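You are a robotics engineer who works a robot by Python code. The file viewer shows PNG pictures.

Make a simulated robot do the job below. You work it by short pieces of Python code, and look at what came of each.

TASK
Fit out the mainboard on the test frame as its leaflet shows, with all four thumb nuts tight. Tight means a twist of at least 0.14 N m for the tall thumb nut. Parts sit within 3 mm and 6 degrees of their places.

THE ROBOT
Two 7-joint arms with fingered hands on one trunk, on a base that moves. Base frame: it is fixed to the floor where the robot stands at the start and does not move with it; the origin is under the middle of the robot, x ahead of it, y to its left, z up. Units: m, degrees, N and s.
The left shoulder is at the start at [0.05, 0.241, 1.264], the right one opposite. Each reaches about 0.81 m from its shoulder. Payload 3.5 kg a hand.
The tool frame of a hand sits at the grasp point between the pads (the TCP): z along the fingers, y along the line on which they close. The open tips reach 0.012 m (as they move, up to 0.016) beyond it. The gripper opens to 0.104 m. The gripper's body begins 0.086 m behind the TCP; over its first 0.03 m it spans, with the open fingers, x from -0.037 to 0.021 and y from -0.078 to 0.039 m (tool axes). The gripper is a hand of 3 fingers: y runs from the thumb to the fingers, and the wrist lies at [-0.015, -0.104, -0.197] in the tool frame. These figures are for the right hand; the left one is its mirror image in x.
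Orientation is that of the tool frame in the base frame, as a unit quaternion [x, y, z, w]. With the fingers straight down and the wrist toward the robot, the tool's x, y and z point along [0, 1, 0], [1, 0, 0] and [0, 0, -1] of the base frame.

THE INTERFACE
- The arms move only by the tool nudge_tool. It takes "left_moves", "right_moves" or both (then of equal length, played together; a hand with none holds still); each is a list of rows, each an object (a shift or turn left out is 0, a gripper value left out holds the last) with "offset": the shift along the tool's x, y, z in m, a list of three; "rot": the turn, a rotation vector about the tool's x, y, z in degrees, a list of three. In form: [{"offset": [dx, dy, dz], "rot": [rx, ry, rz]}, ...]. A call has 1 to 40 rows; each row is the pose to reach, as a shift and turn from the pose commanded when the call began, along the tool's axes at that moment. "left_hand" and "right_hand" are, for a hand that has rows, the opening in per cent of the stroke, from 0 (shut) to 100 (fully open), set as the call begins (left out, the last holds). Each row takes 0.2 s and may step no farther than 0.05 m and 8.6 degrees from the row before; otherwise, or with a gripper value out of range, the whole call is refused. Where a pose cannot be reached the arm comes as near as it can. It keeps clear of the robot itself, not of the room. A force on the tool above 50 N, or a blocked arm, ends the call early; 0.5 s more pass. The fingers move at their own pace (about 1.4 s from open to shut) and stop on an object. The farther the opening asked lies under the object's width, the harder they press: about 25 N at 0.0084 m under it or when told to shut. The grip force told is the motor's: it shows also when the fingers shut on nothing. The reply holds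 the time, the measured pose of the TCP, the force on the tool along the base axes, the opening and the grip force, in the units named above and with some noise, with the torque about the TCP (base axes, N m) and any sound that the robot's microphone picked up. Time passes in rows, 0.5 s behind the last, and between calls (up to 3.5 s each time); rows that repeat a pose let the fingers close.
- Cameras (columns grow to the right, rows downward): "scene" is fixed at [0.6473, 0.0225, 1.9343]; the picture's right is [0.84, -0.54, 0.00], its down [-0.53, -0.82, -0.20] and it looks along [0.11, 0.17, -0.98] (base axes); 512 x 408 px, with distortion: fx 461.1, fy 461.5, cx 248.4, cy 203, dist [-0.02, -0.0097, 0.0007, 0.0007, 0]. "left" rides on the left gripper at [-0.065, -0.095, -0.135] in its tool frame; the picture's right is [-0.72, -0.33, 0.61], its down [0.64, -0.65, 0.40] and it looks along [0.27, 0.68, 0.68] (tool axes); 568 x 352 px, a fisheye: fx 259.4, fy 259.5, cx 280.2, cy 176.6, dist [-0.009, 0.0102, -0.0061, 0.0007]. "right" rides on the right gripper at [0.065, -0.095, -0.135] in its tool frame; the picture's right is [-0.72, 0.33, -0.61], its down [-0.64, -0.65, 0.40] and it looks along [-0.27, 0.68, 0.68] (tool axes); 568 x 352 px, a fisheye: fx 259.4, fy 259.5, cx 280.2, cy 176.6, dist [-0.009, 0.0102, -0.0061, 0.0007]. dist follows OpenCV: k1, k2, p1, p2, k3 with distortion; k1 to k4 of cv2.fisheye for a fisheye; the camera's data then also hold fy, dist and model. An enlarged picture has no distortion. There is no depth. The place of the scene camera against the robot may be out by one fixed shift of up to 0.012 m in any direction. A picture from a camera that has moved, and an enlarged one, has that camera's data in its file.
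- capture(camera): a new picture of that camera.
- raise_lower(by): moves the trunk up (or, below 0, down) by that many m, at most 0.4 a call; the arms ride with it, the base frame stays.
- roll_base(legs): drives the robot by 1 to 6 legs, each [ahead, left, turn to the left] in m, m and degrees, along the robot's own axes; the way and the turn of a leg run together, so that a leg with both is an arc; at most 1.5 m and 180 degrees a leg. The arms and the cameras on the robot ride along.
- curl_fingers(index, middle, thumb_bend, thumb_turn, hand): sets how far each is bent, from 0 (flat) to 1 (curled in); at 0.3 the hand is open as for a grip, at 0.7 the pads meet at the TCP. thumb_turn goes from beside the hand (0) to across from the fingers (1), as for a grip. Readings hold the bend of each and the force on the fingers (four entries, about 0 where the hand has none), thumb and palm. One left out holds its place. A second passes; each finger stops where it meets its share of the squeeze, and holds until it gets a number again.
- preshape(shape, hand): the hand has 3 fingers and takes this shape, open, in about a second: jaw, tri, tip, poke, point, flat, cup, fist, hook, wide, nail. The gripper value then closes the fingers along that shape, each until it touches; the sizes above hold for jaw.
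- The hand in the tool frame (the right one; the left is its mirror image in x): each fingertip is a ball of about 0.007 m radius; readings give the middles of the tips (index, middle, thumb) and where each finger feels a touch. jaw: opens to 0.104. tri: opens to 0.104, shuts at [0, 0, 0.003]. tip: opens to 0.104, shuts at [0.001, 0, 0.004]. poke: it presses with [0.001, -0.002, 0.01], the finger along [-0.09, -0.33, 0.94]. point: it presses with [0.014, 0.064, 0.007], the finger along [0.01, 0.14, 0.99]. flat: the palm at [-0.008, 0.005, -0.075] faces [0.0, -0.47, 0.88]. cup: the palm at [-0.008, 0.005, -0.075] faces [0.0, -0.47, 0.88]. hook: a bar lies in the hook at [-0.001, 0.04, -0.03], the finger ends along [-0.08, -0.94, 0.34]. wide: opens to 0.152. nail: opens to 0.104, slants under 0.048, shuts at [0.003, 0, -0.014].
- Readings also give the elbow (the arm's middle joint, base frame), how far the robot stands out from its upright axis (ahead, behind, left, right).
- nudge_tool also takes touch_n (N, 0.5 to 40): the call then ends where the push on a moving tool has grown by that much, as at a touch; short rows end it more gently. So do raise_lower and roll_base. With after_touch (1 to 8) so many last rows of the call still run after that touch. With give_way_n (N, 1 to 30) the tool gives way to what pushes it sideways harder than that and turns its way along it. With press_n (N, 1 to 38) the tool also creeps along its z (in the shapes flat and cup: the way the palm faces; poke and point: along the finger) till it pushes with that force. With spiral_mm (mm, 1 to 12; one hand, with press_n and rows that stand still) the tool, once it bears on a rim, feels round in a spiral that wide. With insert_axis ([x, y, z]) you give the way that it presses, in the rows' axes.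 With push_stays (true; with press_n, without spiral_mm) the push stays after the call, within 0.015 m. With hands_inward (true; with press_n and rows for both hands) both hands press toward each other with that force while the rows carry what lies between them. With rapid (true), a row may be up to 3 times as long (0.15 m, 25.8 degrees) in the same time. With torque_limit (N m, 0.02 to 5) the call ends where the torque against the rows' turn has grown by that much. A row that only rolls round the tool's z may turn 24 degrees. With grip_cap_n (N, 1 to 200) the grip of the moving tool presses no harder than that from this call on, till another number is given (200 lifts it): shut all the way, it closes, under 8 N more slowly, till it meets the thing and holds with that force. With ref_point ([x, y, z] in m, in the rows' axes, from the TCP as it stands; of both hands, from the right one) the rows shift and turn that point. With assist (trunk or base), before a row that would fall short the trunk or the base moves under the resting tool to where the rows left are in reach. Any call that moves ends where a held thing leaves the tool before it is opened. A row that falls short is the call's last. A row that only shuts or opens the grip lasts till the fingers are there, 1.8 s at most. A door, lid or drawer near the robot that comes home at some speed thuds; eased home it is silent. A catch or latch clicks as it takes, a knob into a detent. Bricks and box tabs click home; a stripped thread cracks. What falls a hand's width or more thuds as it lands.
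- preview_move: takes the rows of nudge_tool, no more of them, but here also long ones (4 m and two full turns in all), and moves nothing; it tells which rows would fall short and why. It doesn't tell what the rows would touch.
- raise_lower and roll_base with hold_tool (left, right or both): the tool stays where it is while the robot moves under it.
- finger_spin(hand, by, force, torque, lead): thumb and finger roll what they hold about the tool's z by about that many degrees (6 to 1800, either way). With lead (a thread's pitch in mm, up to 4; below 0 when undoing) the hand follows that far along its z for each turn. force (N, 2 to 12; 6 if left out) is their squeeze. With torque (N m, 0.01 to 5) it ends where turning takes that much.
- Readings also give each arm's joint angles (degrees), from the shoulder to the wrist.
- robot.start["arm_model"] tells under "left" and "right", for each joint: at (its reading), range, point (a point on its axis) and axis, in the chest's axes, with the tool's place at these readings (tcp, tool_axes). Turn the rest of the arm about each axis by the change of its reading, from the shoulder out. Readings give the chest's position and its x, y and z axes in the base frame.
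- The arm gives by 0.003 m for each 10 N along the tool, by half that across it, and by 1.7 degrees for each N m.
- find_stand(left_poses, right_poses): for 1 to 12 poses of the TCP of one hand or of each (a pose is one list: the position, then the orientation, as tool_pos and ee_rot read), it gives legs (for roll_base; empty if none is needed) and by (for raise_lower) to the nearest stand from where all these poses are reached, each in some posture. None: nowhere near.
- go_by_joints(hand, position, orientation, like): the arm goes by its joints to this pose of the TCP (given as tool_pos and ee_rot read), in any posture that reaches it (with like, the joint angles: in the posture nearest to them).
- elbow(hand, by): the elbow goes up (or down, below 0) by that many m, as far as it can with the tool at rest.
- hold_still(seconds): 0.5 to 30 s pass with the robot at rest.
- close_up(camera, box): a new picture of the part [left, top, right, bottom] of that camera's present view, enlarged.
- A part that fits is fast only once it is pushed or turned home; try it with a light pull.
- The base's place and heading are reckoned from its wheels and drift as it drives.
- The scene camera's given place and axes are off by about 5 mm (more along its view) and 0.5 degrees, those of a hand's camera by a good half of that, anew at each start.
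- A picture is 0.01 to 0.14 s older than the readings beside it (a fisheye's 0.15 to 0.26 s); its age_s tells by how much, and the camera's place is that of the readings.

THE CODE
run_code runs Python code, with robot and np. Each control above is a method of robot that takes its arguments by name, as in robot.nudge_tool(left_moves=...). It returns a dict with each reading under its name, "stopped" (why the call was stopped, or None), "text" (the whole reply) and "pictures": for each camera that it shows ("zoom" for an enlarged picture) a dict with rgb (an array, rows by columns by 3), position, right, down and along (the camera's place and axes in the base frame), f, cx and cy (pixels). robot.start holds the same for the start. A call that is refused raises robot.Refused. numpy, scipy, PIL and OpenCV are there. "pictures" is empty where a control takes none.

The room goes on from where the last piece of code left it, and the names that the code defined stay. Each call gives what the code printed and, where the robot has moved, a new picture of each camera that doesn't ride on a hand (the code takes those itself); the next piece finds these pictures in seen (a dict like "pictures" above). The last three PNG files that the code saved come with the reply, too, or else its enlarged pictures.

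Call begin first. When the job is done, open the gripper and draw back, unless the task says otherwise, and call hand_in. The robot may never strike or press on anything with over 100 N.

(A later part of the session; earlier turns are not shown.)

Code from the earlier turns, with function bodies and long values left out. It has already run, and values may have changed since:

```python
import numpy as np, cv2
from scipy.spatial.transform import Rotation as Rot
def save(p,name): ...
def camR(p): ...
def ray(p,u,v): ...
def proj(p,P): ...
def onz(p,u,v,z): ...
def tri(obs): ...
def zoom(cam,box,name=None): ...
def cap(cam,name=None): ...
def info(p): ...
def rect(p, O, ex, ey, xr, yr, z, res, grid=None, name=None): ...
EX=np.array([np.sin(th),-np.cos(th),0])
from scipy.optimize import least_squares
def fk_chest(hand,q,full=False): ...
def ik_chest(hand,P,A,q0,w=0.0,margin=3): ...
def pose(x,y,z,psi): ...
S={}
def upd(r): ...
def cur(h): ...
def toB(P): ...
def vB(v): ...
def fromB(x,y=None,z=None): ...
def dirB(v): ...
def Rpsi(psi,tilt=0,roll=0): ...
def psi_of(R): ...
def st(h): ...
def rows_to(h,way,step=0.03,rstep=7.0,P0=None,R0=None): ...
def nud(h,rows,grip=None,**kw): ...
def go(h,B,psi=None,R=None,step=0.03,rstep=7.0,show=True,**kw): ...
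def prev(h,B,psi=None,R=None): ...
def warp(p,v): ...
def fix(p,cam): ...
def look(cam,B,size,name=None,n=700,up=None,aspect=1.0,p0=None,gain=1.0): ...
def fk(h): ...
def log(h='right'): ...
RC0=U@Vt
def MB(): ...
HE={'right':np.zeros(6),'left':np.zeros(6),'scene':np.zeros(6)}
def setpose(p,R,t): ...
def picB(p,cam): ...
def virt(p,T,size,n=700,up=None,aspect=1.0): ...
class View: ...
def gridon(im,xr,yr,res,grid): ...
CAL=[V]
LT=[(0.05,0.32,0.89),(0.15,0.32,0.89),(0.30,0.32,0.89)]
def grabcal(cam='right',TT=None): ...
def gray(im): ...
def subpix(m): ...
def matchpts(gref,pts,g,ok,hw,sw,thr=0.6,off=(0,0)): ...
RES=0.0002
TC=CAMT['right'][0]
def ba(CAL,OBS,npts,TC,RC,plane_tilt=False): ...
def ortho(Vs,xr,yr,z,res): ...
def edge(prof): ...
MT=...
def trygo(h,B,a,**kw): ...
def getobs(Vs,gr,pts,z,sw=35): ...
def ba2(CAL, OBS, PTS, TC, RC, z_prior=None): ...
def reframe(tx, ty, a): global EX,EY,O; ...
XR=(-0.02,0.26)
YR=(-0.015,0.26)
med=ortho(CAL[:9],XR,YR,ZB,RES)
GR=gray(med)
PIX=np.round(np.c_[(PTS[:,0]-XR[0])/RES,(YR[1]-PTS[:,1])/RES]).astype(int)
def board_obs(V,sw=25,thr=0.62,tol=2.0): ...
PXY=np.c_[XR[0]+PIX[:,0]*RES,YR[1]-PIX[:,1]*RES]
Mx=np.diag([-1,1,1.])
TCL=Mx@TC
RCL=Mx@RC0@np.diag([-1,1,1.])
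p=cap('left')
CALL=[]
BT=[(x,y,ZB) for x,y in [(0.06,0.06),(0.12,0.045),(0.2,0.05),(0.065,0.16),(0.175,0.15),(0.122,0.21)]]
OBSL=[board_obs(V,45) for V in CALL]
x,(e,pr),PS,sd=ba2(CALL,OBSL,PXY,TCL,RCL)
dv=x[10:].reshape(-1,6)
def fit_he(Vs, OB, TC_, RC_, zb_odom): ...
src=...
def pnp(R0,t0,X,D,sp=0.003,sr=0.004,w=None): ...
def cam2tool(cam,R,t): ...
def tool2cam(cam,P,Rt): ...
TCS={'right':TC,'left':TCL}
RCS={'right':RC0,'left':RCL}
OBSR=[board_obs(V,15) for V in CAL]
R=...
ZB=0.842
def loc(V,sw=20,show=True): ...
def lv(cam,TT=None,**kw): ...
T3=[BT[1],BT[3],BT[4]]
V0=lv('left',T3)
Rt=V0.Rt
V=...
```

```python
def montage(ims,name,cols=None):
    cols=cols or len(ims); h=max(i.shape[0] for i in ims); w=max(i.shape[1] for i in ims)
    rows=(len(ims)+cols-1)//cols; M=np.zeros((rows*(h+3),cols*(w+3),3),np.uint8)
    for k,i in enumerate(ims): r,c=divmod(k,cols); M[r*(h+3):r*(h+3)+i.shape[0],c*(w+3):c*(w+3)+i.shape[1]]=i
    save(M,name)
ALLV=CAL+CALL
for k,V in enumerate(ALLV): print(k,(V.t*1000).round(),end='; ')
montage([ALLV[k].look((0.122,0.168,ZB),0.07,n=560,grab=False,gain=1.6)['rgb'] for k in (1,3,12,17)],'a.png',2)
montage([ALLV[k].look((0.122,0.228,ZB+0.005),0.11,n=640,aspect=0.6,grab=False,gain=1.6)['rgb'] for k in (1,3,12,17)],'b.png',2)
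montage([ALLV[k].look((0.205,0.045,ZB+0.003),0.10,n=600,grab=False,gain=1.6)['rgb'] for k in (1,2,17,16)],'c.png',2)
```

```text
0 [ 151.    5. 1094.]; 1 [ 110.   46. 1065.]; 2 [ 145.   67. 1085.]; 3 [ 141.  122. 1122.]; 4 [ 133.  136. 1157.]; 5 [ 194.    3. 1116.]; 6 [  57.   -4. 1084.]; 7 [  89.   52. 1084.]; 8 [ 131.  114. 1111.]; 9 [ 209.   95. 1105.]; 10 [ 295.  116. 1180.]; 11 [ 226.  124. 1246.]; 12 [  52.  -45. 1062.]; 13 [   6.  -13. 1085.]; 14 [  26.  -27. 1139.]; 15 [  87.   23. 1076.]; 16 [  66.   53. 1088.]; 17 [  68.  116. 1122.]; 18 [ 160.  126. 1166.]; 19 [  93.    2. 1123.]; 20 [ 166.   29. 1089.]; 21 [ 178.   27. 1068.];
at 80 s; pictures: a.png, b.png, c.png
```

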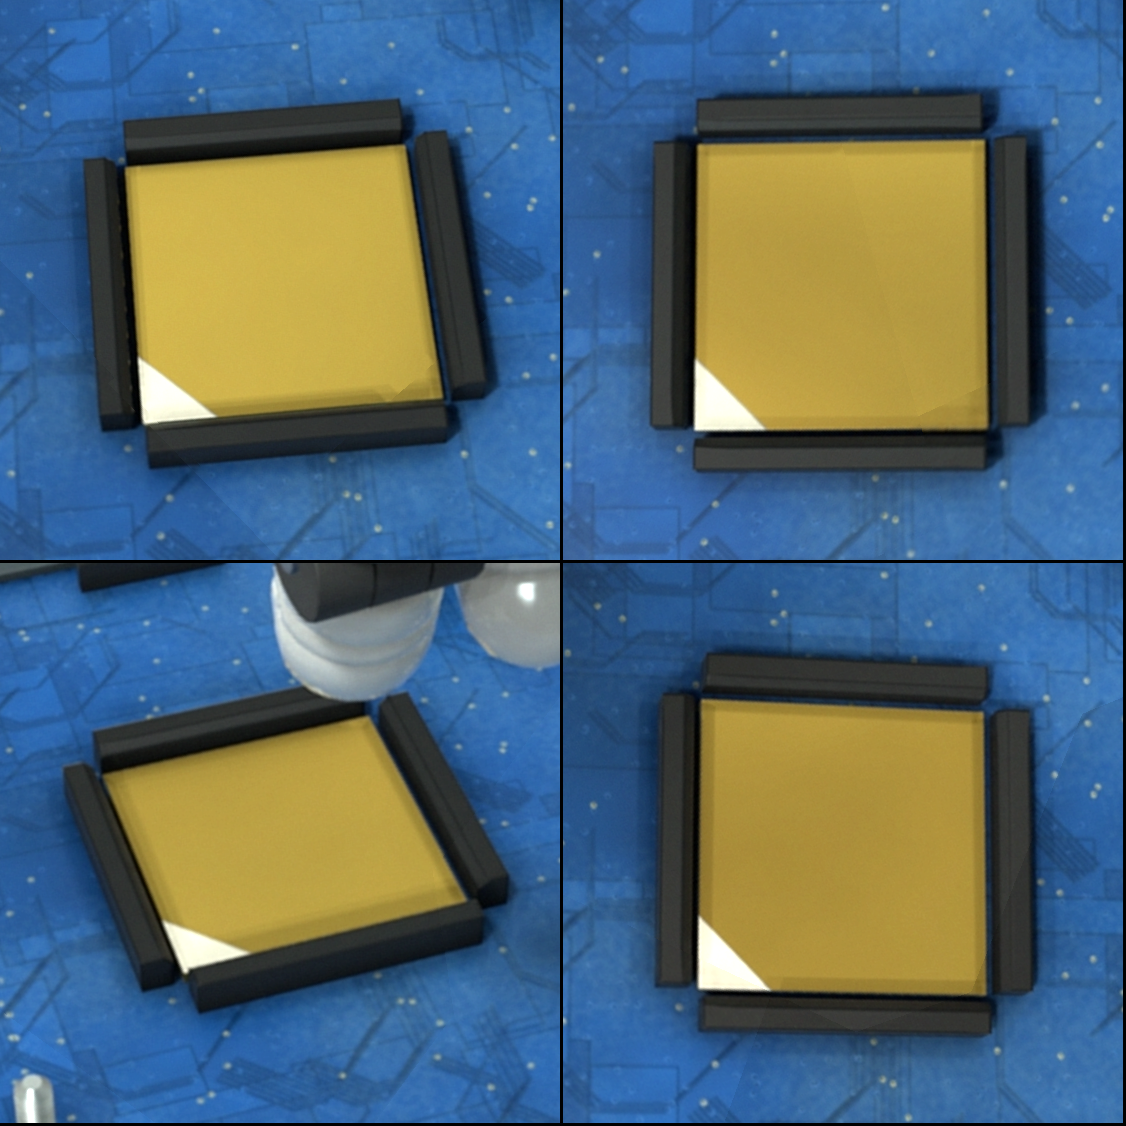

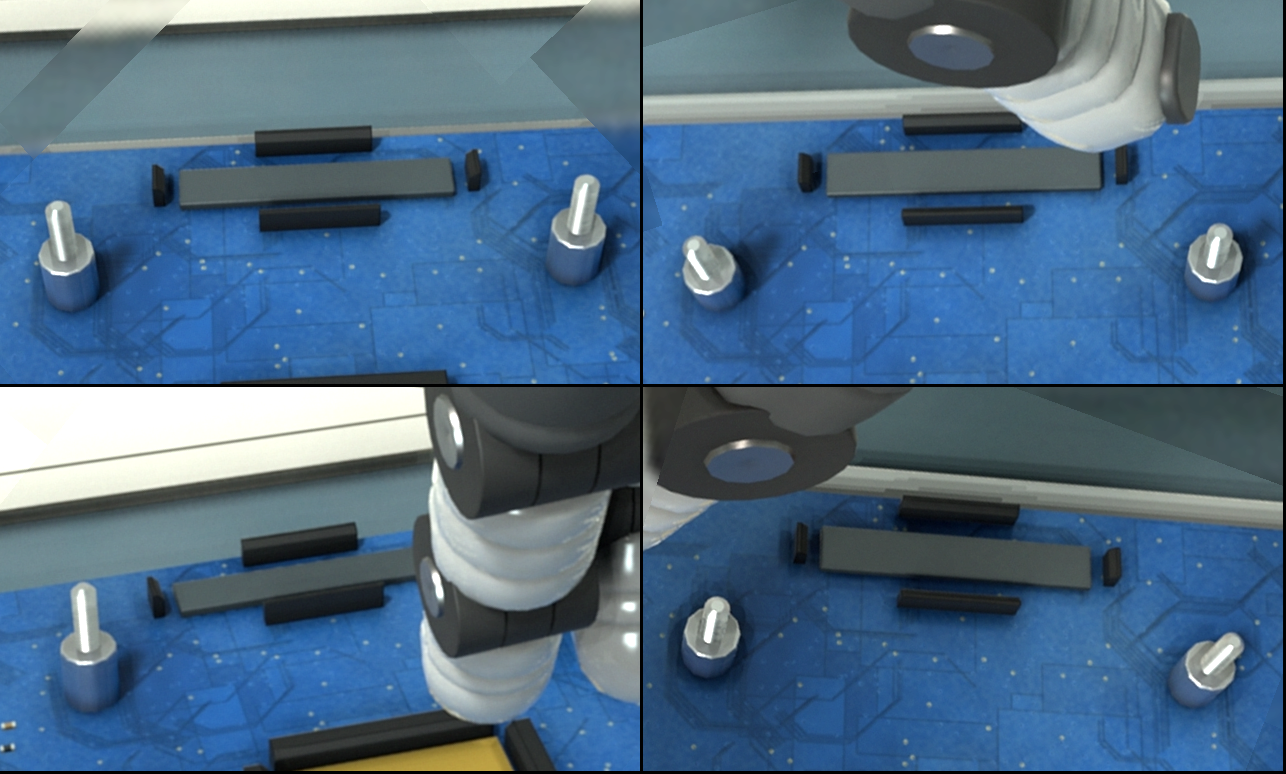

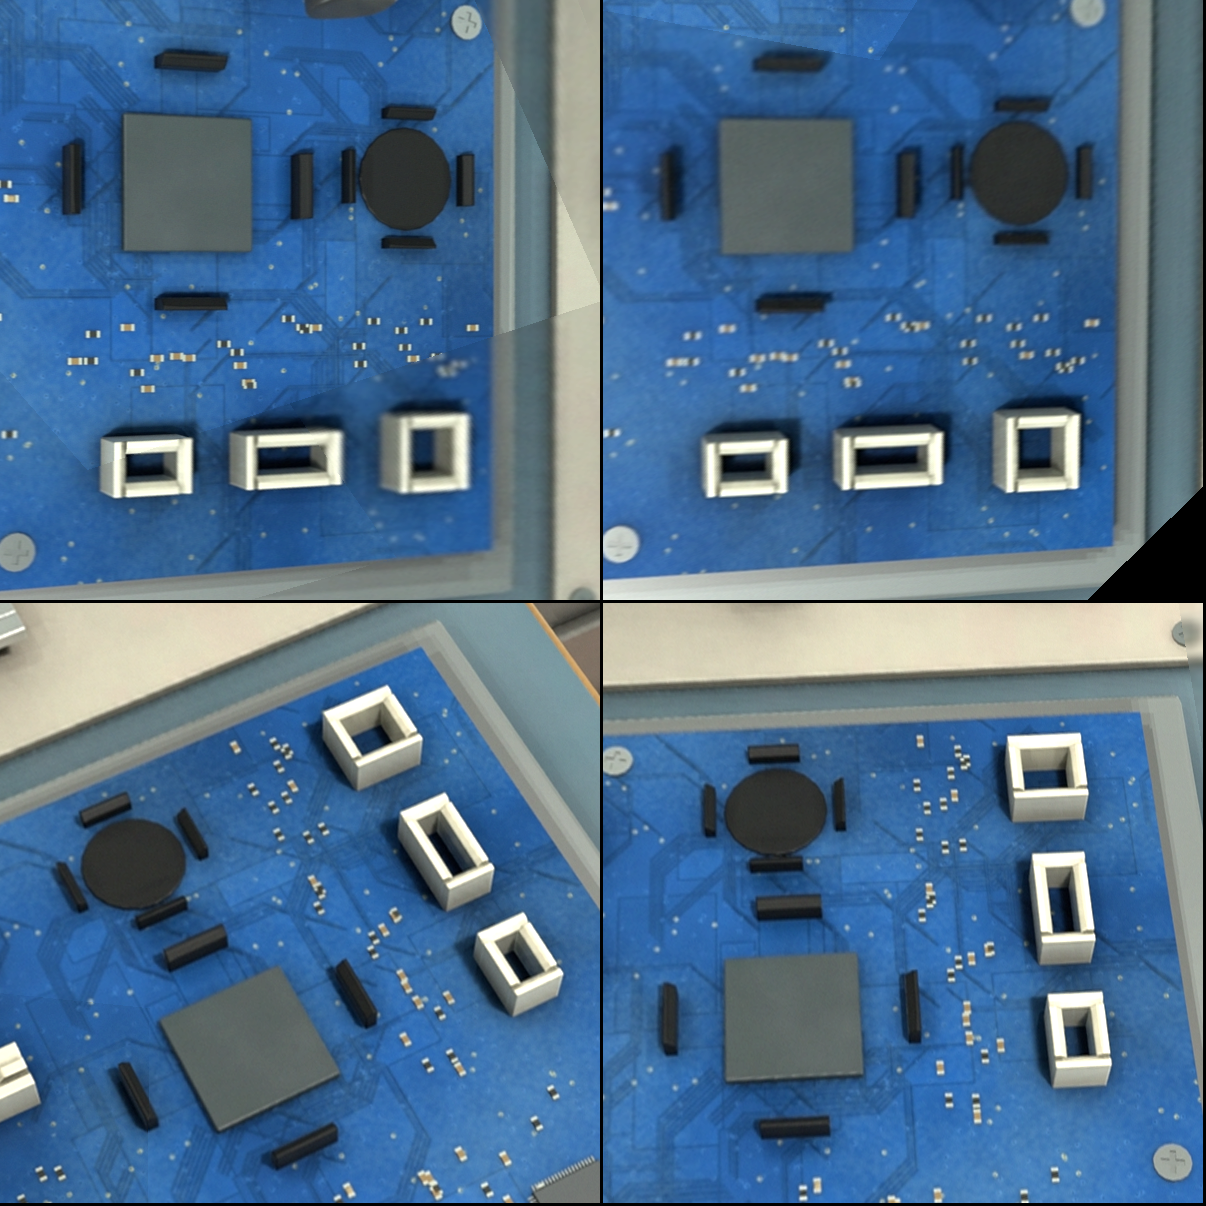

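```python
src=r'''
class Mont:
    def __init__(s,vs,name,cols=2):
        s.vs=vs; s.cols=cols; s.h=max(v['h'] for v in vs)+3; s.w=max(v['w'] for v in vs)+3
        if name: montage([v['rgb'] for v in vs],name,cols)
    def at(s,u,v):
        c=int(u//s.w); r=int(v//s.h); return s.vs[r*s.cols+c],u-c*s.w,v-r*s.h
    def tri(s,*uv,lab=''):
        X,e=tri([s.at(*q) for q in uv]); print(lab,(X*1000).round(2),'h %.1f'%((X[2]-ZB)*1000),np.array(e)*1000); return X
    def onz(s,uv,z): return onz(*s.at(*uv),z)
    def height(s,g,t,z=None,lab=''):
        z=ZB if z is None else z; G=s.onz(g,z); o,d=ray(*s.at(*t)); k=((G-o)[:2]@d[:2])/(d[:2]@d[:2]); h=(o+k*d)[2]-z
        print(lab,(G*1000).round(1),'h %.1f'%(h*1000)); return G,h
def mlook(Vs,T,size,name,n=560,cols=2,grab=False,gain=1.5,**kw):
    return Mont([V.look(T,size,n=n,grab=grab,gain=gain,**kw) for V in Vs],name,cols)
def rectpts(c,w,h,z,yaw=0):
    a=np.radians(yaw); R=np.array([[np.cos(a),-np.sin(a)],[np.sin(a),np.cos(a)]])
    q=np.array([[-w,-h],[w,-h],[w,h],[-w,h],[-w,-h]])/2@R.T+np.array(c[:2]); return np.c_[q,np.full(5,z)]
def circpts(c,r,z,n=48):
    a=np.linspace(0,2*np.pi,n+1); return np.c_[c[0]+r*np.cos(a),c[1]+r*np.sin(a),np.full(n+1,z)]
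def boxlines(c,w,h,z0,z1,yaw=0):
    a=rectpts(c,w,h,z0,yaw); b=rectpts(c,w,h,z1,yaw); return [a,b]+[np.array([a[i],b[i]]) for i in range(4)]
def draw(v,lines,col=(255,0,255)):
    im=np.ascontiguousarray(v['rgb'])
    for L in lines:
        uv=proj(v,np.array(L)); cv2.polylines(im,[np.round(uv*16).astype(np.int32)],False,col,1,cv2.LINE_AA,4)
    v['rgb']=im; return v
'''
open('lib10.py','w').write(src); exec(src)
m=mlook([ALLV[k] for k in (1,3,12,17)],(0.122,0.168,ZB),0.07,None)
m.tri((139,359),(695,360),(163,921),(698,918),lab='mark corner')
m.tri((406,145),(985,141),(370,716),(984,713),lab='pad BR')
m.tri((124,122),(697,100),(94,732),lab='backwall outer top L')
m.tri((399,100),(979,95),lab='backwall outer top R')
m.height((200,1011),(197,988),lab='front wall')
m=mlook([ALLV[k] for k in (1,3,12,17)],(0.122,0.228,ZB+0.005),0.11,None,n=640,aspect=0.6)
m.tri((58,206),(693,243),(84,588),(717,604),lab='stud BL top')
m.tri((587,181),(1219,231),(1234,640),lab='stud BR top')
m.tri((66,255),(709,269),(89,648),(711,634),lab='stud BL shoulder')
m.tri((179,171),(827,154),(174,585),(822,527),lab='vrm pad BL')
m.tri((451,159),(1090,548),lab='vrm pad BR')
m.tri((255,132),(904,115),(242,541),lab='vrm wall top')
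m=mlook([ALLV[k] for k in (1,2,17,16)],(0.205,0.045,ZB+0.003),0.10,None,n=600)
m.tri((124,114),(720,119),(161,1023),(728,1079),lab='chip BL')
m.tri((251,251),(853,252),(280,967),(857,953),lab='chip FR')
m.tri((405,177),(1019,172),(133,862),(776,810),lab='batt')
m.tri((153,468),(749,468),(519,957),(1078,1028),lab='h1')
m.tri((293,460),(893,460),(448,843),(1062,897),lab='h2')
m.tri((433,453),(1042,452),(372,724),(1046,763),lab='h3')
m.height((1013,820),(1007,793),lab='h3 wall')
m.height((757,919),(758,903),lab='chip wall')
```

```text
mark corner [103.81 157.71 843.88] h 1.9 [0.1 0.1 0.1 0.1]
pad BR [139.99 185.03 843.82] h 1.8 [0.1 0.  0.1 0. ]
backwall outer top L [104.17 190.12 846.75] h 4.7 [0.  0.1 0.1]
backwall outer top R [139.41 190.17 846.78] h 4.8 [0.1 0.1]
front wall [104.3 144.2 842. ] h 4.0
stud BL top [ 79.76 213.79 863.7 ] h 21.7 [0.1 0.2 0.2 0.1]
stud BR top [163.96 213.72 863.77] h 21.8 [0.2 0.1 0.2]
stud BL shoulder [ 79.71 213.21 851.85] h 9.8 [0.  0.1 0.2 0.2]
vrm pad BL [ 97.9  236.98 843.65] h 1.6 [0.2 0.1 0.3 0.1]
vrm pad BR [145.99 237.29 843.05] h 1.1 [0. 0.]
vrm wall top [111.6  242.92 846.35] h 4.3 [0.2 0.  0.1]
chip BL [173.36  74.35 864.71] h 22.7 [ 4.7  0.9 12.5  7. ]
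chip FR [196.98  52.95 842.9 ] h 0.9 [0.2 0.1 0.3 0. ]
batt [225.9   66.05 842.92] h 0.9 [0.2 0.1 0.1 0.2]
h1 [178.57  18.6  848.08] h 6.1 [0.1 0.2 0.4 0.4]
h2 [202.27  18.74 848.72] h 6.7 [0.  0.2 0.3 0.2]
h3 [227.83  19.09 850.29] h 8.3 [0.4 0.1 0.2 0.2]
h3 wall [222.1  24.8 842. ] h 8.2
chip wall [204.9  69.5 842. ] h 5.3
at 80 s; pictures: none, as the robot has not moved
```

```python
go('left',(0.05,0.15,0.98),R=Rpsi(30,0,0))
trygo('left',(0.03,0.17,0.97),(0,-20,0))
trygo('right',(0.21,0.08,0.94),(90,0,0))
def tips(h): 
    t=np.array(S[h+'_fingertips']); print(S[h+'_shape'],'open',S[h+'_opening'],'bend',S[h+'_bend'],'tips',(t*1000).round(1).tolist())
def hold(h,grip=None,n=1,**kw): return nud(h,[{'offset':[0,0,0]}]*n,grip,**kw)
VL=lv('left')
ims=[]
def side(V=None):
    P,R=cur('right'); P=toB(P)
    V=View('left'); V.setpose(VL.R,VL.t)
    V.tile(P+[0,0,0.03],0.15); V.tile(P+[0,0,0.0],0.08)
    im,ok=V.rect(P,[0,-1,0],[0,0,1],(-0.08,0.08),(-0.025,0.095),0.0003)
    return gridon(np.clip(im*1.4,0,255).astype(np.uint8),(-0.08,0.08),(-0.025,0.095),0.0003,0.02)
for g in (40,5):
    hold('right',g); tips('right'); ims.append(side())
upd(robot.preshape(shape='tip',hand='right')); tips('right')
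for g in (40,5):
    hold('right',g); tips('right'); ims.append(side())
upd(robot.preshape(shape='nail',hand='right')); tips('right')
for g in (45,20):
    hold('right',g); tips('right'); ims.append(side())
montage(ims,'a.png',2)
```

```text
left B [ 49.5 148.4 981. ] psi 30.1 z [ 0.001  0.006 -1.   ] F [-0.3  0.2  0. ] T [-0.03  0.    0.01] open 0.1036 grip 0.1 q [77, 38, -82, 99, 76, -52, 0] elb [-277.  -56. 1188.] stop None
left B [ 32.  169.7 970.3] psi 0.0 z [ 0.338 -0.002 -0.941] F [ 0.2 -1.4  0.6] T [-0.   -0.03  0.02] open 0.1036 grip 0.2 q [65, 34, -65, 71, 118, -63, -73] elb [-259.  -65. 1142.] stop None
right B [213.6  79.8 939.7] psi 89.9 z [ 0.     0.004 -1.   ] F [ 1.  -0.3 -0.9] T [-0.01 -0.01 -0.02] open 0.1038 grip 0.2 q [24, 12, -41, 122, -4, -102, 42] elb [ 413. -170.  990.] stop None
loc left 292 rms 0.30 sd [0.13 0.19 0.18] tcp [ 30.97 169.63 970.07] vs read [-1.1 -0.1 -0.4] rot [ 0.17 -0.15 -0.11]
jaw open 0.0406 bend [0.54, 0.54, 0.54, 1.0] tips [[6.1, 26.6, 4.2], [-11.0, 27.7, 3.7], [0.6, -28.2, 2.9]]
jaw open 0.0054 bend [0.68, 0.68, 0.67, 1.0] tips [[5.5, 8.6, 4.3], [-11.6, 10.4, 4.4], [0.0, -11.5, 3.1]]
tip open 0.0983 bend [0.3, 0.92, 0.34, 0.98] tips [[0.4, 58.7, 1.9], [-9.1, -4.6, -44.9], [0.7, -57.3, 2.3]]
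tip open 0.0411 bend [0.54, 0.93, 0.55, 1.0] tips [[0.4, 28.1, 4.0], [-8.9, -4.2, -46.5], [0.1, -29.2, 3.2]]
tip open 0.007 bend [0.7, 0.93, 0.68, 1.0] tips [[1.0, 6.6, 2.7], [-9.5, -3.9, -47.9], [-0.3, -7.9, 2.5]]
nail open 0.0947 bend [0.32, 0.93, 0.34, 0.98] tips [[0.0, 56.4, 2.7], [-9.5, -3.9, -47.9], [0.4, -57.0, 1.2]]
nail open 0.0464 bend [0.61, 0.93, 0.39, 1.0] tips [[1.2, 29.6, -14.0], [-9.0, -3.4, -47.7], [1.8, -31.4, -14.2]]
nail open 0.0206 bend [0.72, 0.93, 0.5, 1.0] tips [[3.2, 16.2, -15.0], [-8.6, -3.2, -48.2], [1.7, -18.1, -15.9]]
at 98 s; pictures: scene, a.png
```

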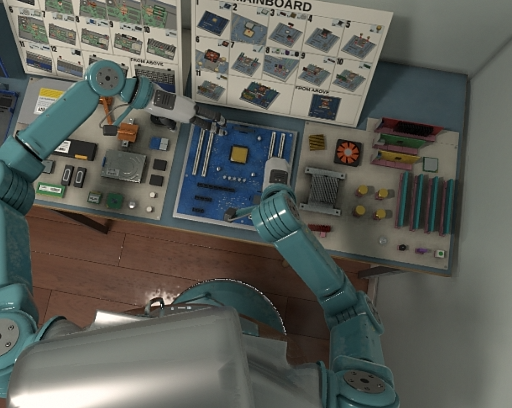

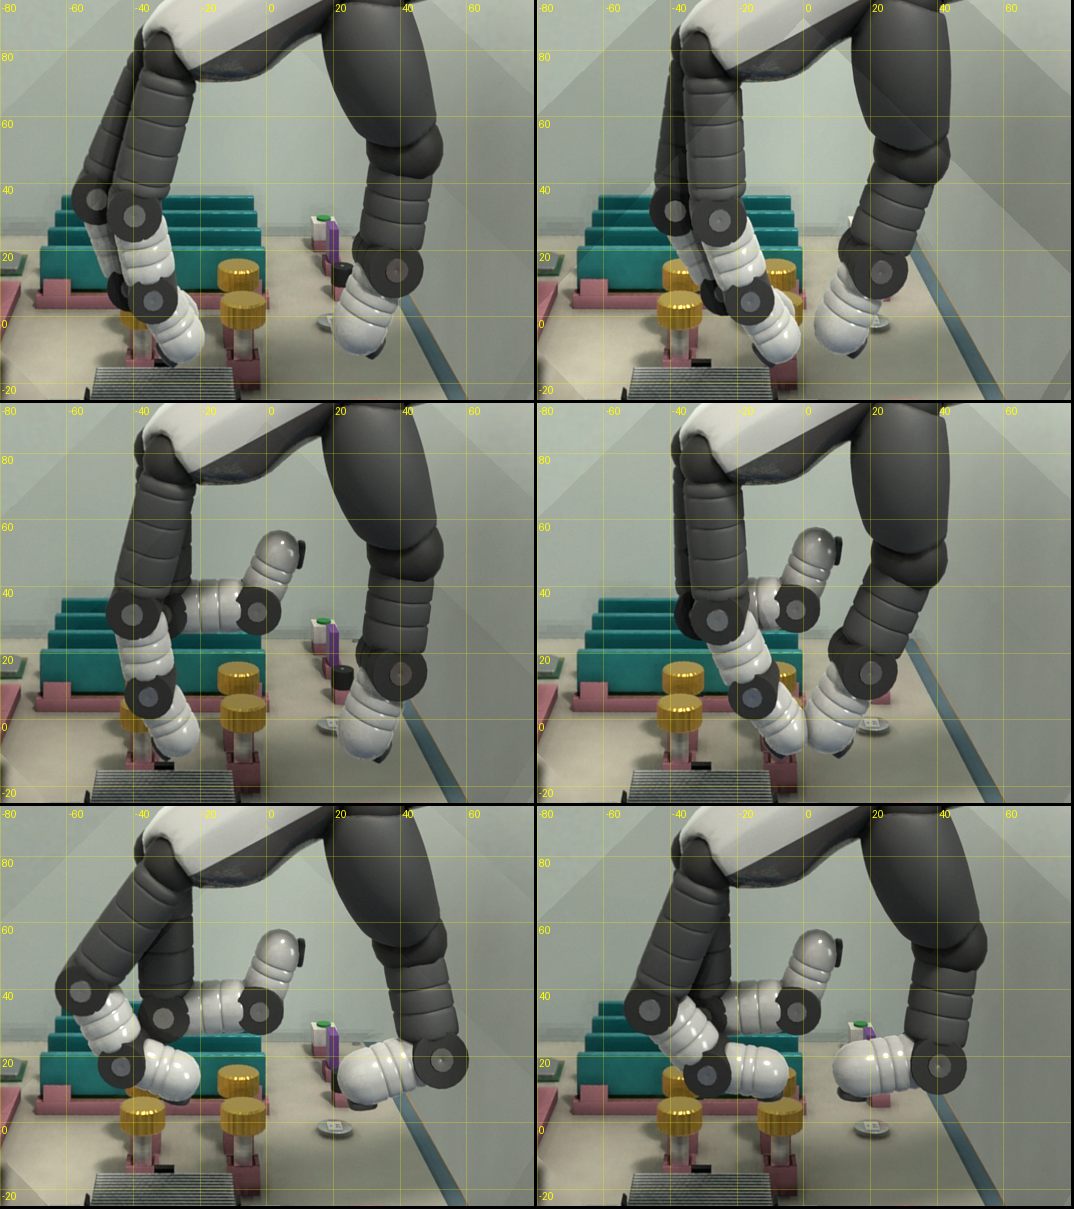

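```python
src=r'''
def coarse(V):
    # planar offset of the picture against the reference (after a drive)
    pad=0.04; r=0.0008
    im,ok=V.rect([0,0,ZB],[1,0,0],[0,1,0],(XR[0]-pad,XR[1]+pad),(YR[0]-pad,YR[1]+pad),RES*2)
    g=cv2.resize(im,None,fx=0.5,fy=0.5,interpolation=cv2.INTER_AREA)
    ref=cv2.resize(med,None,fx=0.25,fy=0.25,interpolation=cv2.INTER_AREA)
    f=lambda a:(a[...,2].astype(np.float32)-a[...,0])/(a.astype(np.float32).sum(-1)+30)
    best=None
    for ang in np.arange(-4,4.1,0.5):
        Mr=cv2.getRotationMatrix2D((ref.shape[1]/2,ref.shape[0]/2),ang,1); rr=cv2.warpAffine(f(ref),Mr,ref.shape[1::-1],borderMode=cv2.BORDER_REPLICATE)
        m=cv2.matchTemplate(f(g),rr,cv2.TM_CCOEFF_NORMED); _,mx,_,(x,y)=cv2.minMaxLoc(m)
        if best is None or mx>best[0]: best=(mx,ang,x*r-pad,-(y*r-pad))
    return best
def applyframe(V,Q,t0):
    V.setpose(Q@V.R,Q@(V.t-t0)); V.raw['R_rep']=Q@V.raw['R_rep']; V.raw['t_rep']=Q@(V.raw['t_rep']-t0); V.toolP=Q@(V.toolP-t0); V.toolR=Q@V.toolR
def readpose(V):
    # tool pose from the two noisy readings
    Rt=V.raw['R_rep']@RCS[V.cam].T; P=V.raw['t_rep']-Rt@TCS[V.cam]
    return (P+V.toolP)/2,Rt
def regframe(Vs):
    # Vs: localised views; move the B frame so that readings agree
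    A=[];Bq=[];an=[]
    for V in Vs:
        P,Rt=readpose(V); A.append(P); Bq.append(V.P); an.append(Rot.from_matrix(Rt@V.Rt.T).as_rotvec()[2])
    A=np.array(A);Bq=np.array(Bq); a0=A.mean(0); b0=Bq.mean(0); da=A-a0; db=Bq-b0
    num=(db[:,0]*da[:,1]-db[:,1]*da[:,0]).sum()/0.0005**2+np.sum(an)/0.0015**2; den=(db[:,:2]**2).sum()/0.0005**2+len(an)/0.0015**2
    a=num/den; c,s=np.cos(a),np.sin(a); t=a0[:2]-np.array([[c,-s],[s,c]])@b0[:2]
    Q,t0=reframe(t[0],t[1],a)
    for V in Vs:
        V.raw['R_rep']=Q@V.raw['R_rep']; V.raw['t_rep']=Q@(V.raw['t_rep']-t0); V.toolP=Q@(V.toolP-t0); V.toolR=Q@V.toolR
    print('frame moved',(t*1000).round(1),np.degrees(a).round(2),'resid',[((V.P-readpose(V)[0])*1000).round(1).tolist() for V in Vs])
def reloc(cam,TT=None):
    V=grabcal(cam,BT if TT is None else TT); mx,ang,dx,dy=coarse(V); print('coarse',round(mx,2),ang,round(dx*1000),round(dy*1000))
    a=np.radians(ang); c,s=np.cos(a),np.sin(a); cen=np.array([np.mean(XR),np.mean(YR)]); t=cen+[dx,dy]-np.array([[c,-s],[s,c]])@cen
    Q,t0=reframe(t[0],t[1],a); applyframe(V,Q,t0); loc(V,30,False); loc(V,8); regframe([V]); return V
def basepose():
    x,y,h=S['robot x, y, heading']; return toB([x,y,0])[:2],h-np.degrees(np.arctan2(EX[1],EX[0]))
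def drive(X,Y,H=90):
    p,h=basepose(); d=np.array([X,Y])-p; a=np.radians(h); legs=[]
    if np.linalg.norm(d)>0.003: legs.append([float(d@[np.cos(a),np.sin(a)]),float(d@[-np.sin(a),np.cos(a)]),0])
    if abs(H-h)>1.5: legs.append([0,0,float(H-h)])
    r=upd(robot.roll_base(legs=legs)); print('base',basepose(),r['stopped']); return r
'''
open('lib11.py','w').write(src); exec(src)
upd(robot.preshape(shape='tip',hand='right')); hold('right',100)
go('left',(-0.05,0.1,1.0),R=Rpsi(50)); go('left',(-0.13,0.06,1.05),R=Rpsi(80))
go('right',(0.25,0.12,0.98),90)
print(basepose())
drive(0.075,-0.345)
upd(robot.hold_still(seconds=0.6))
V=reloc('right'); save(V.raw,'a.png'); print(basepose())
```

```text
left B [-52.9 100.4 999. ] psi 49.8 z [ 0.002  0.002 -1.   ] F [0.1 0.3 0. ] T [ 0.01 -0.   -0.01] open 0.1036 grip 0.1 q [74, 60, -80, 121, 63, -54, 24] elb [-359. -134. 1210.] stop None
left B [-128.    61.2 1051.1] psi 80.0 z [ 0.004  0.001 -1.   ] F [ 0.5 -0.2 -0.4] T [-0.01  0.04  0.02] open 0.1036 grip 0.1 q [76, 75, -73, 138, 56, -70, 56] elb [-393. -197. 1238.] stop None
right B [250.6 120.8 981.1] psi 89.9 z [-0.001  0.002 -1.   ] F [0.3 0.1 0.1] T [ 0.01 -0.01 -0.02] open 0.0973 grip 0.1 q [32, 14, -33, 120, 6, -104, 37] elb [ 428. -137. 1011.] stop None
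(array([ 0.1321, -0.3502]), np.float64(90.42772808090336))
base (array([ 0.0765, -0.3412]), np.float64(90.42772808090336)) None
coarse 0.96 0.0 1 2
loc right 473 rms 0.11 sd [0.18 0.14 0.07] tcp [191.81 126.69 980.72] vs read [0.4 0.9 0.7] rot [ 0.1  -0.05  0.07]
frame moved [-0.2 -0.8] 0.05 resid [[0.0, 0.0, 0.1]]
(array([ 0.0753, -0.3421]), np.float64(90.37589260742928))
at 112 s; pictures: scene, a.png
```

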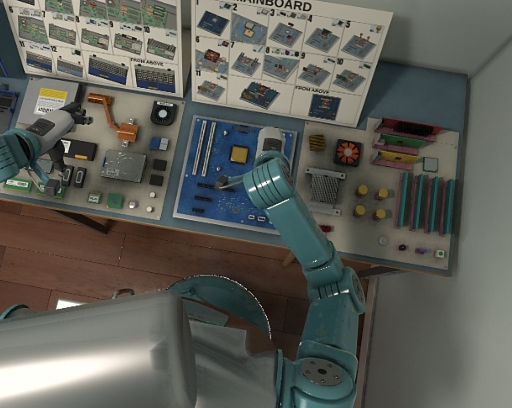

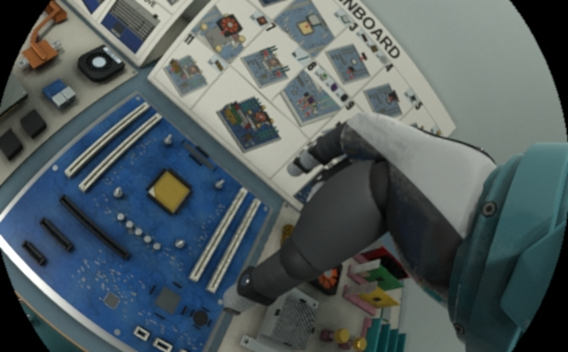

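```python
def leafaxes(y0,k,m):
    ex=np.array([1,m,0.]); ex/=np.linalg.norm(ex); ey=np.array([0,k,1.]); ey-=ex*(ex@ey); ey/=np.linalg.norm(ey)
    return np.array([0,y0,0.83]),ex,ey
def score(y0,k,m,Vs,res=0.001):
    O3,ex,ey=leafaxes(y0,k,m); gs=[]
    for V in Vs:
        im,ok=V.rect(O3,ex,ey,(0.0,0.35),(0.02,0.11),res,False); g=gray(im); g[~ok]=0; gs.append(g/np.linalg.norm(g))
    return sum((gs[i]*gs[j]).sum() for i in range(len(gs)) for j in range(i))
Vs=[ALLV[k] for k in (0,4,7,10,14)]
best=max((score(y0,k,0,Vs,0.0015),y0,k) for y0 in np.arange(0.282,0.298,0.002) for k in np.arange(0.2,0.7,0.04)); print(best)
from scipy.optimize import minimize
s=minimize(lambda x:-score(x[0],x[1]*20,x[2]*5,Vs,0.0006),[best[1],best[2]/20,0],method='Nelder-Mead',options=dict(initial_simplex=np.array([best[1],best[2]/20,0])+np.r_[np.zeros((1,3)),np.eye(3)*0.001],xatol=2e-5,fatol=1e-3)); print(s.x,s.fun)
LO,LEX,LEY=leafaxes(s.x[0],s.x[1]*20,s.x[2]*5); LXR=(-0.04,0.42); LYR=(-0.01,0.16); LRES=0.0003
A=[]
for V in ALLV:
    im,ok=V.rect(LO,LEX,LEY,LXR,LYR,LRES,False); a=im.astype(np.float32); a[~ok]=np.nan; a[a.sum(-1)<1]=np.nan; A.append(a)
LMED=np.nan_to_num(np.nanmedian(np.array(A),0)).astype(np.uint8); save(LMED,'a.png')
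```

```text
(np.float32(6.2612686), np.float64(0.296), np.float64(0.56))
[ 0.2946  0.0294 -0.0001] -6.172664642333984
at 112 s; pictures: a.png
```

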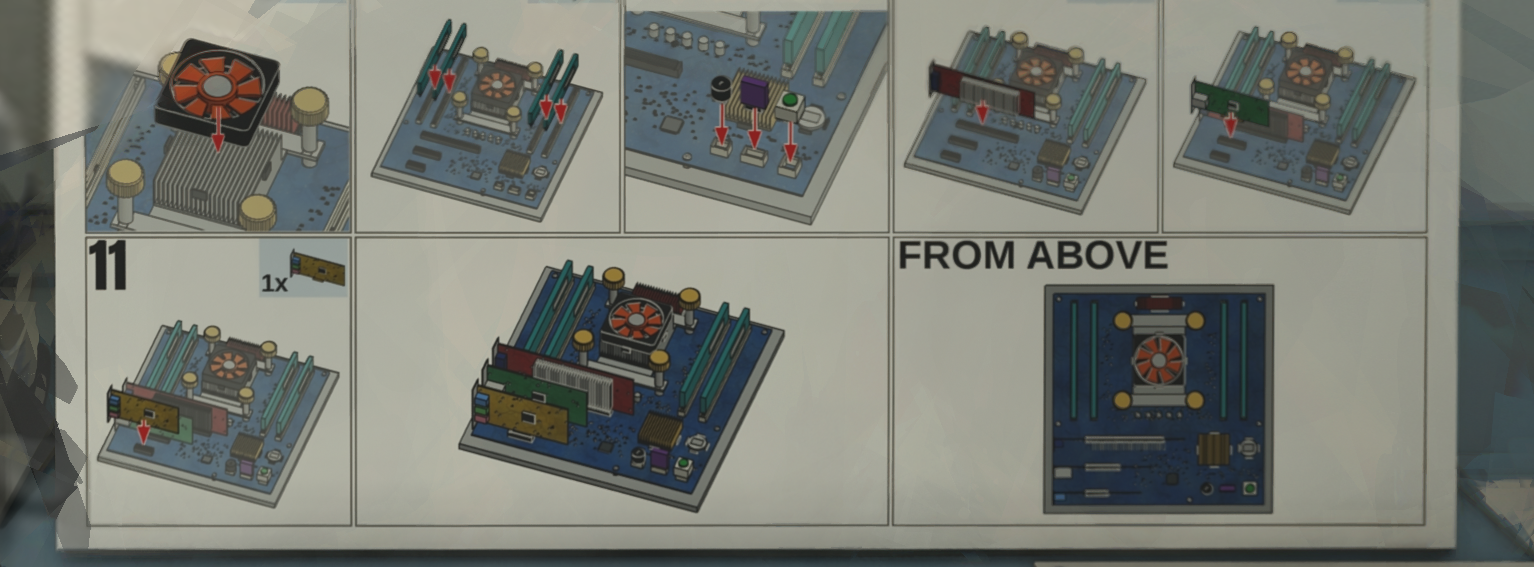

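```python
def leaf_obs(V,sw=14,thr=0.7):
    im,ok=V.rect(LO,LEX,LEY,LXR,LYR,LRES,False)
    m=matchpts(LG,LPIX,gray(im),ok,16,sw,thr)
    if len(m)<8: return None
    Hm,inl=cv2.estimateAffine2D(LPIX[m[:,0].astype(int)].astype(float),m[:,1:3].copy(),ransacReprojThreshold=2.0)
    if Hm is None: return None
    m=m[inl[:,0]>0]
    P=LO+(LXR[0]+m[:,1:2]*LRES)*LEX+(LYR[1]-m[:,2:3]*LRES)*LEY
    D=(P-V.t)@V.R; D/=np.linalg.norm(D,axis=1)[:,None]
    return m[:,0].astype(int),D
for it in range(2):
    LG=gray(LMED); mk=np.zeros(LG.shape,np.uint8); mk[30:535,80:1440]=1
    LPIX=cv2.goodFeaturesToTrack(LG,400,0.02,14,mask=mk,blockSize=9)[:,0].astype(int)
    AA=np.zeros((len(LPIX),3,3)); bb=np.zeros((len(LPIX),3)); cnt=np.zeros(len(LPIX))
    for V in ALLV:
        o=leaf_obs(V)
        if o is None: continue
        d=o[1]@V.R.T; Mm=np.eye(3)-d[:,:,None]*d[:,None,:]; AA[o[0]]+=Mm; bb[o[0]]+=Mm@V.t; cnt[o[0]]+=1
    g=cnt>=6; X=np.linalg.solve(AA[g],bb[g][...,None])[...,0]
    Am=np.c_[np.ones(len(X)),X[:,2]-0.83,X[:,0]]; co=np.linalg.lstsq(Am,X[:,1],rcond=None)[0]; res=X[:,1]-Am@co
    k=np.abs(res)<2*res.std(); co=np.linalg.lstsq(Am[k],X[k,1],rcond=None)[0]; print(g.sum(),co,res[k].std())
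    LO,LEX,LEY=leafaxes(*co); A=[]
    for V in ALLV:
        im,ok=V.rect(LO,LEX,LEY,LXR,LYR,LRES,False); a=im.astype(np.float32); a[~ok]=np.nan; a[a.sum(-1)<1]=np.nan; A.append(a)
    LMED=np.nan_to_num(np.nanmedian(np.array(A),0)).astype(np.uint8)
LG=gray(LMED); LPIX=cv2.goodFeaturesToTrack(LG,400,0.02,14,mask=mk,blockSize=9)[:,0].astype(int)
LXYZ=LO+(LXR[0]+LPIX[:,:1]*LRES)*LEX+(LYR[1]-LPIX[:,1:]*LRES)*LEY
def loc(V,sw=20,show=True,leaf=True):
    X=[];D=[];n=[0,0]
    o=board_obs(V,sw)
    if o is not None and len(o[0])>=10: X.append(np.c_[PXY[o[0]],np.full(len(o[0]),ZB)]); D.append(o[1]); n[0]=len(o[0])
    o=leaf_obs(V,max(6,int(sw*0.8))) if leaf else None
    if o is not None and len(o[0])>=10: X.append(LXYZ[o[0]]); D.append(o[1]); n[1]=len(o[0])
    Pr,Rr=readpose(V); R0,t0=tool2cam(V.cam,Pr,Rr)
    if not X:
        V.loc=False; V.P,V.Rt=Pr,Rr; V.setpose(R0,t0)
        if show: print('no loc; tcp',(Pr*1000).round(1))
        return V
    R,t,rms,sd=pnp(R0,t0,np.vstack(X),np.vstack(D),sp=0.0012 if sw<25 else 0.005,sr=0.002 if sw<25 else 0.01)
    V.setpose(R,t); V.loc=True; V.P,V.Rt=cam2tool(V.cam,R,t)
    if show: print('loc',V.cam,n,'rms %.2f'%rms,'sd',(sd[:3]*1000).round(2),'tcp',(V.P*1000).round(2),'vs read',((V.P-Pr)*1000).round(1),'rot',np.degrees(Rot.from_matrix(V.Rt@Rr.T).as_rotvec()).round(2))
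    return V
LT=[(0.03,0.32,0.87),(0.14,0.32,0.87),(0.31,0.315,0.865),(0.30,0.36,0.945),(0.18,0.36,0.945)]
for k in (0,10): 
    V=ALLV[k]; t=V.t.copy(); loc(V); print((V.t-t)*1000)
SUR=[]
RT=[BT[2],BT[4],LT[2],LT[3]]
for B,a in [((0.42,0.14,0.96),(90,0,0)),((0.52,0.16,0.98),(100,10,0))]:
    if trygo('right',B,a): V=lv('right',RT+MT); SUR.append(V)
save(SUR[0].raw,'a.png'); save(SUR[1].raw,'b.png')
```

```text
361 [0.2951 0.575  0.0006] 9.094953929818722e-05
358 [0.2951 0.575  0.0006] 8.385036857218371e-05
loc right [499, 286] rms 0.13 sd [0.07 0.04 0.06] tcp [216.53 103.1  959.75] vs read [-0.2 -0.6 -0.1] rot [0.05 0.02 0.04]
[ 0.0605 -0.0157 -0.0124]
loc right [389, 350] rms 0.21 sd [0.09 0.13 0.05] tcp [ 374.09  123.2  1019.12] vs read [0.3 0.2 0.1] rot [-0.02  0.03  0.13]
[ 0.2889 -0.0523 -0.1885]
right B [421.3 141.5 960.3] psi 89.9 z [-0.003  0.003 -1.   ] F [-0.3 -0.7  0.1] T [-0.01 -0.01  0.01] open 0.0973 grip 0.1 q [17, 39, -2, 114, 34, -84, 17] elb [ 500. -211. 1036.] stop None
loc right [177, 337] rms 0.28 sd [0.12 0.14 0.11] tcp [421.43 141.84 959.4 ] vs read [ 0.6  0.6 -0.6] rot [ 0.01 -0.05  0.03]
right B [518.7 156.3 979.6] psi 100.2 z [ 0.032 -0.175 -0.984] F [ 0.4  0.2 -0.6] T [-0.05 -0.    0.  ] open 0.0973 grip 0.0 q [32, 48, -3, 90, 52, -88, -7] elb [ 536. -169. 1096.] stop None
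loc right [199, 315] rms 0.16 sd [0.1  0.16 0.11] tcp [519.29 157.85 980.3 ] vs read [0.9 1.7 0.1] rot [ 0.12 -0.01  0.03]
at 134 s; pictures: scene, a.png, b.png
```

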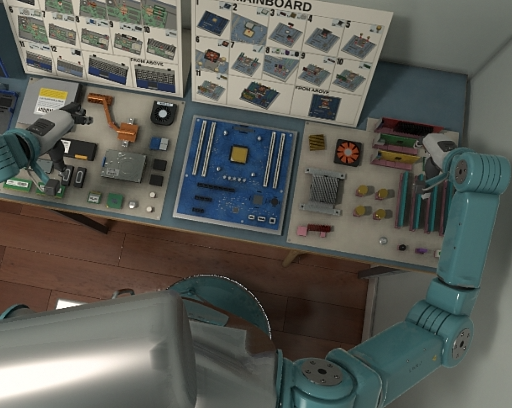

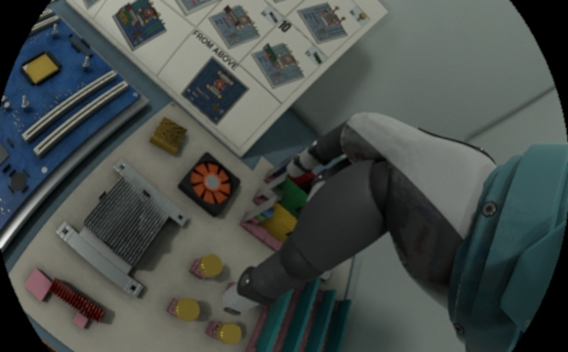

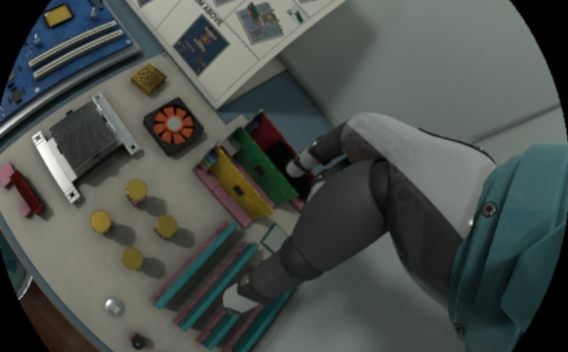

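```python
# room corner (vertical line): intersect bearings
obs=[(SUR[0].raw,500,122),(SUR[1].raw,510,125),(ALLV[10].raw,450,28),(ALLV[11].raw,500,130),(ALLV[7].raw,400,40)]
A=[];b=[]
for p,u,v in obs:
    o,d=ray(p,u,v); n=np.array([-d[1],d[0]]); n/=np.linalg.norm(n); A.append(n); b.append(n@o[:2])
s=np.linalg.lstsq(np.array(A),np.array(b),rcond=None)[0]; print('corner',s,np.array(A)@s-b)
for B,a in [((0.55,0.13,0.99),(60,10,0)),((0.54,0.10,0.98),(20,5,0))]:
    if trygo('right',B,a): V=lv('right',RT+MT); SUR.append(V)
save(SUR[2].raw,'a.png'); save(SUR[3].raw,'b.png')
```

```text
corner [0.7038 0.518 ] [ 0.0045 -0.0049  0.0094 -0.0031 -0.006 ]
right B [549.5 131.3 990.8] psi 59.6 z [-0.084 -0.143 -0.986] F [ 0.3  0.5 -0.2] T [ 0.03 -0.02  0.01] open 0.0973 grip 0.1 q [25, 47, 3, 100, 34, -96, 32] elb [ 533. -190. 1080.] stop None
loc right [0, 128] rms 0.11 sd [0.42 0.48 0.35] tcp [550.64 131.88 990.66] vs read [ 0.6  1.1 -0. ] rot [ 0.07 -0.05  0.03]
right B [540.4 101.7 981.5] psi 19.8 z [-0.082 -0.039 -0.996] F [-0.2 -0.5  0.8] T [ 0.    0.   -0.04] open 0.0973 grip 0.1 q [24, 39, 0, 108, 10, -115, 67] elb [ 506. -184. 1056.] stop None
no loc; tcp [541.  100.7 981.5]
at 154 s; pictures: scene, a.png, b.png
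```

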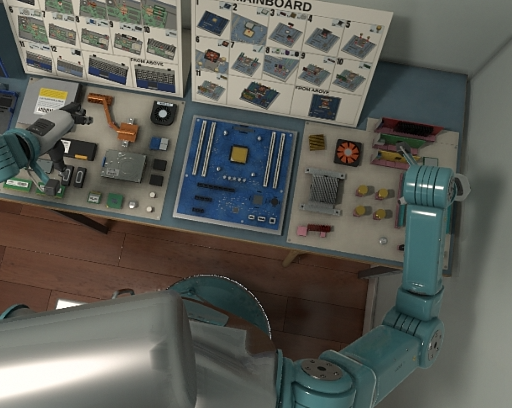

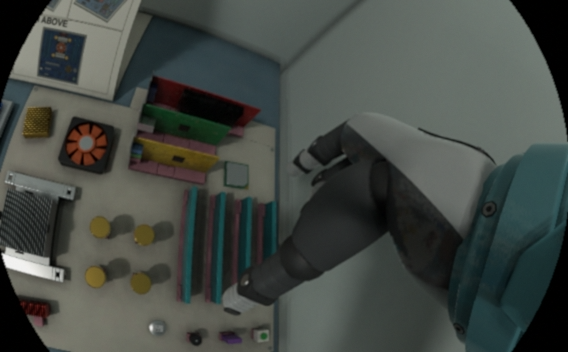

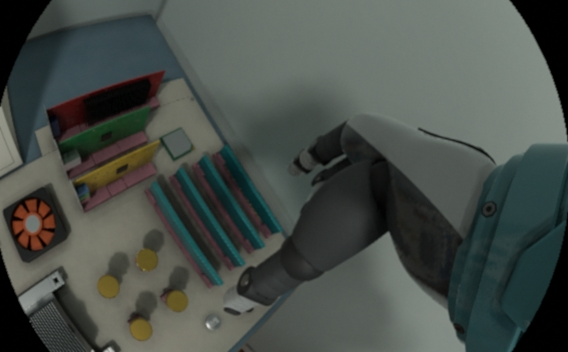

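```python
m=mlook([SUR[0],SUR[1],SUR[2],SUR[3]],(0.585,0.22,0.83),0.13,'a.png',n=620,gain=1.6)
ZM=0.828
SUR[2].top((0.41,0.69),(-0.03,0.37),ZM,0.0003,'b.png',0.02,gain=1.5)
m2=mlook([SUR[0],SUR[1],SUR[2],SUR[3]],(0.56,0.115,0.84),0.2,'c.png',n=700,gain=1.6,up=np.array([0,0,1.]))
```

```text
at 154 s; pictures: a.png, b.png, c.png
```

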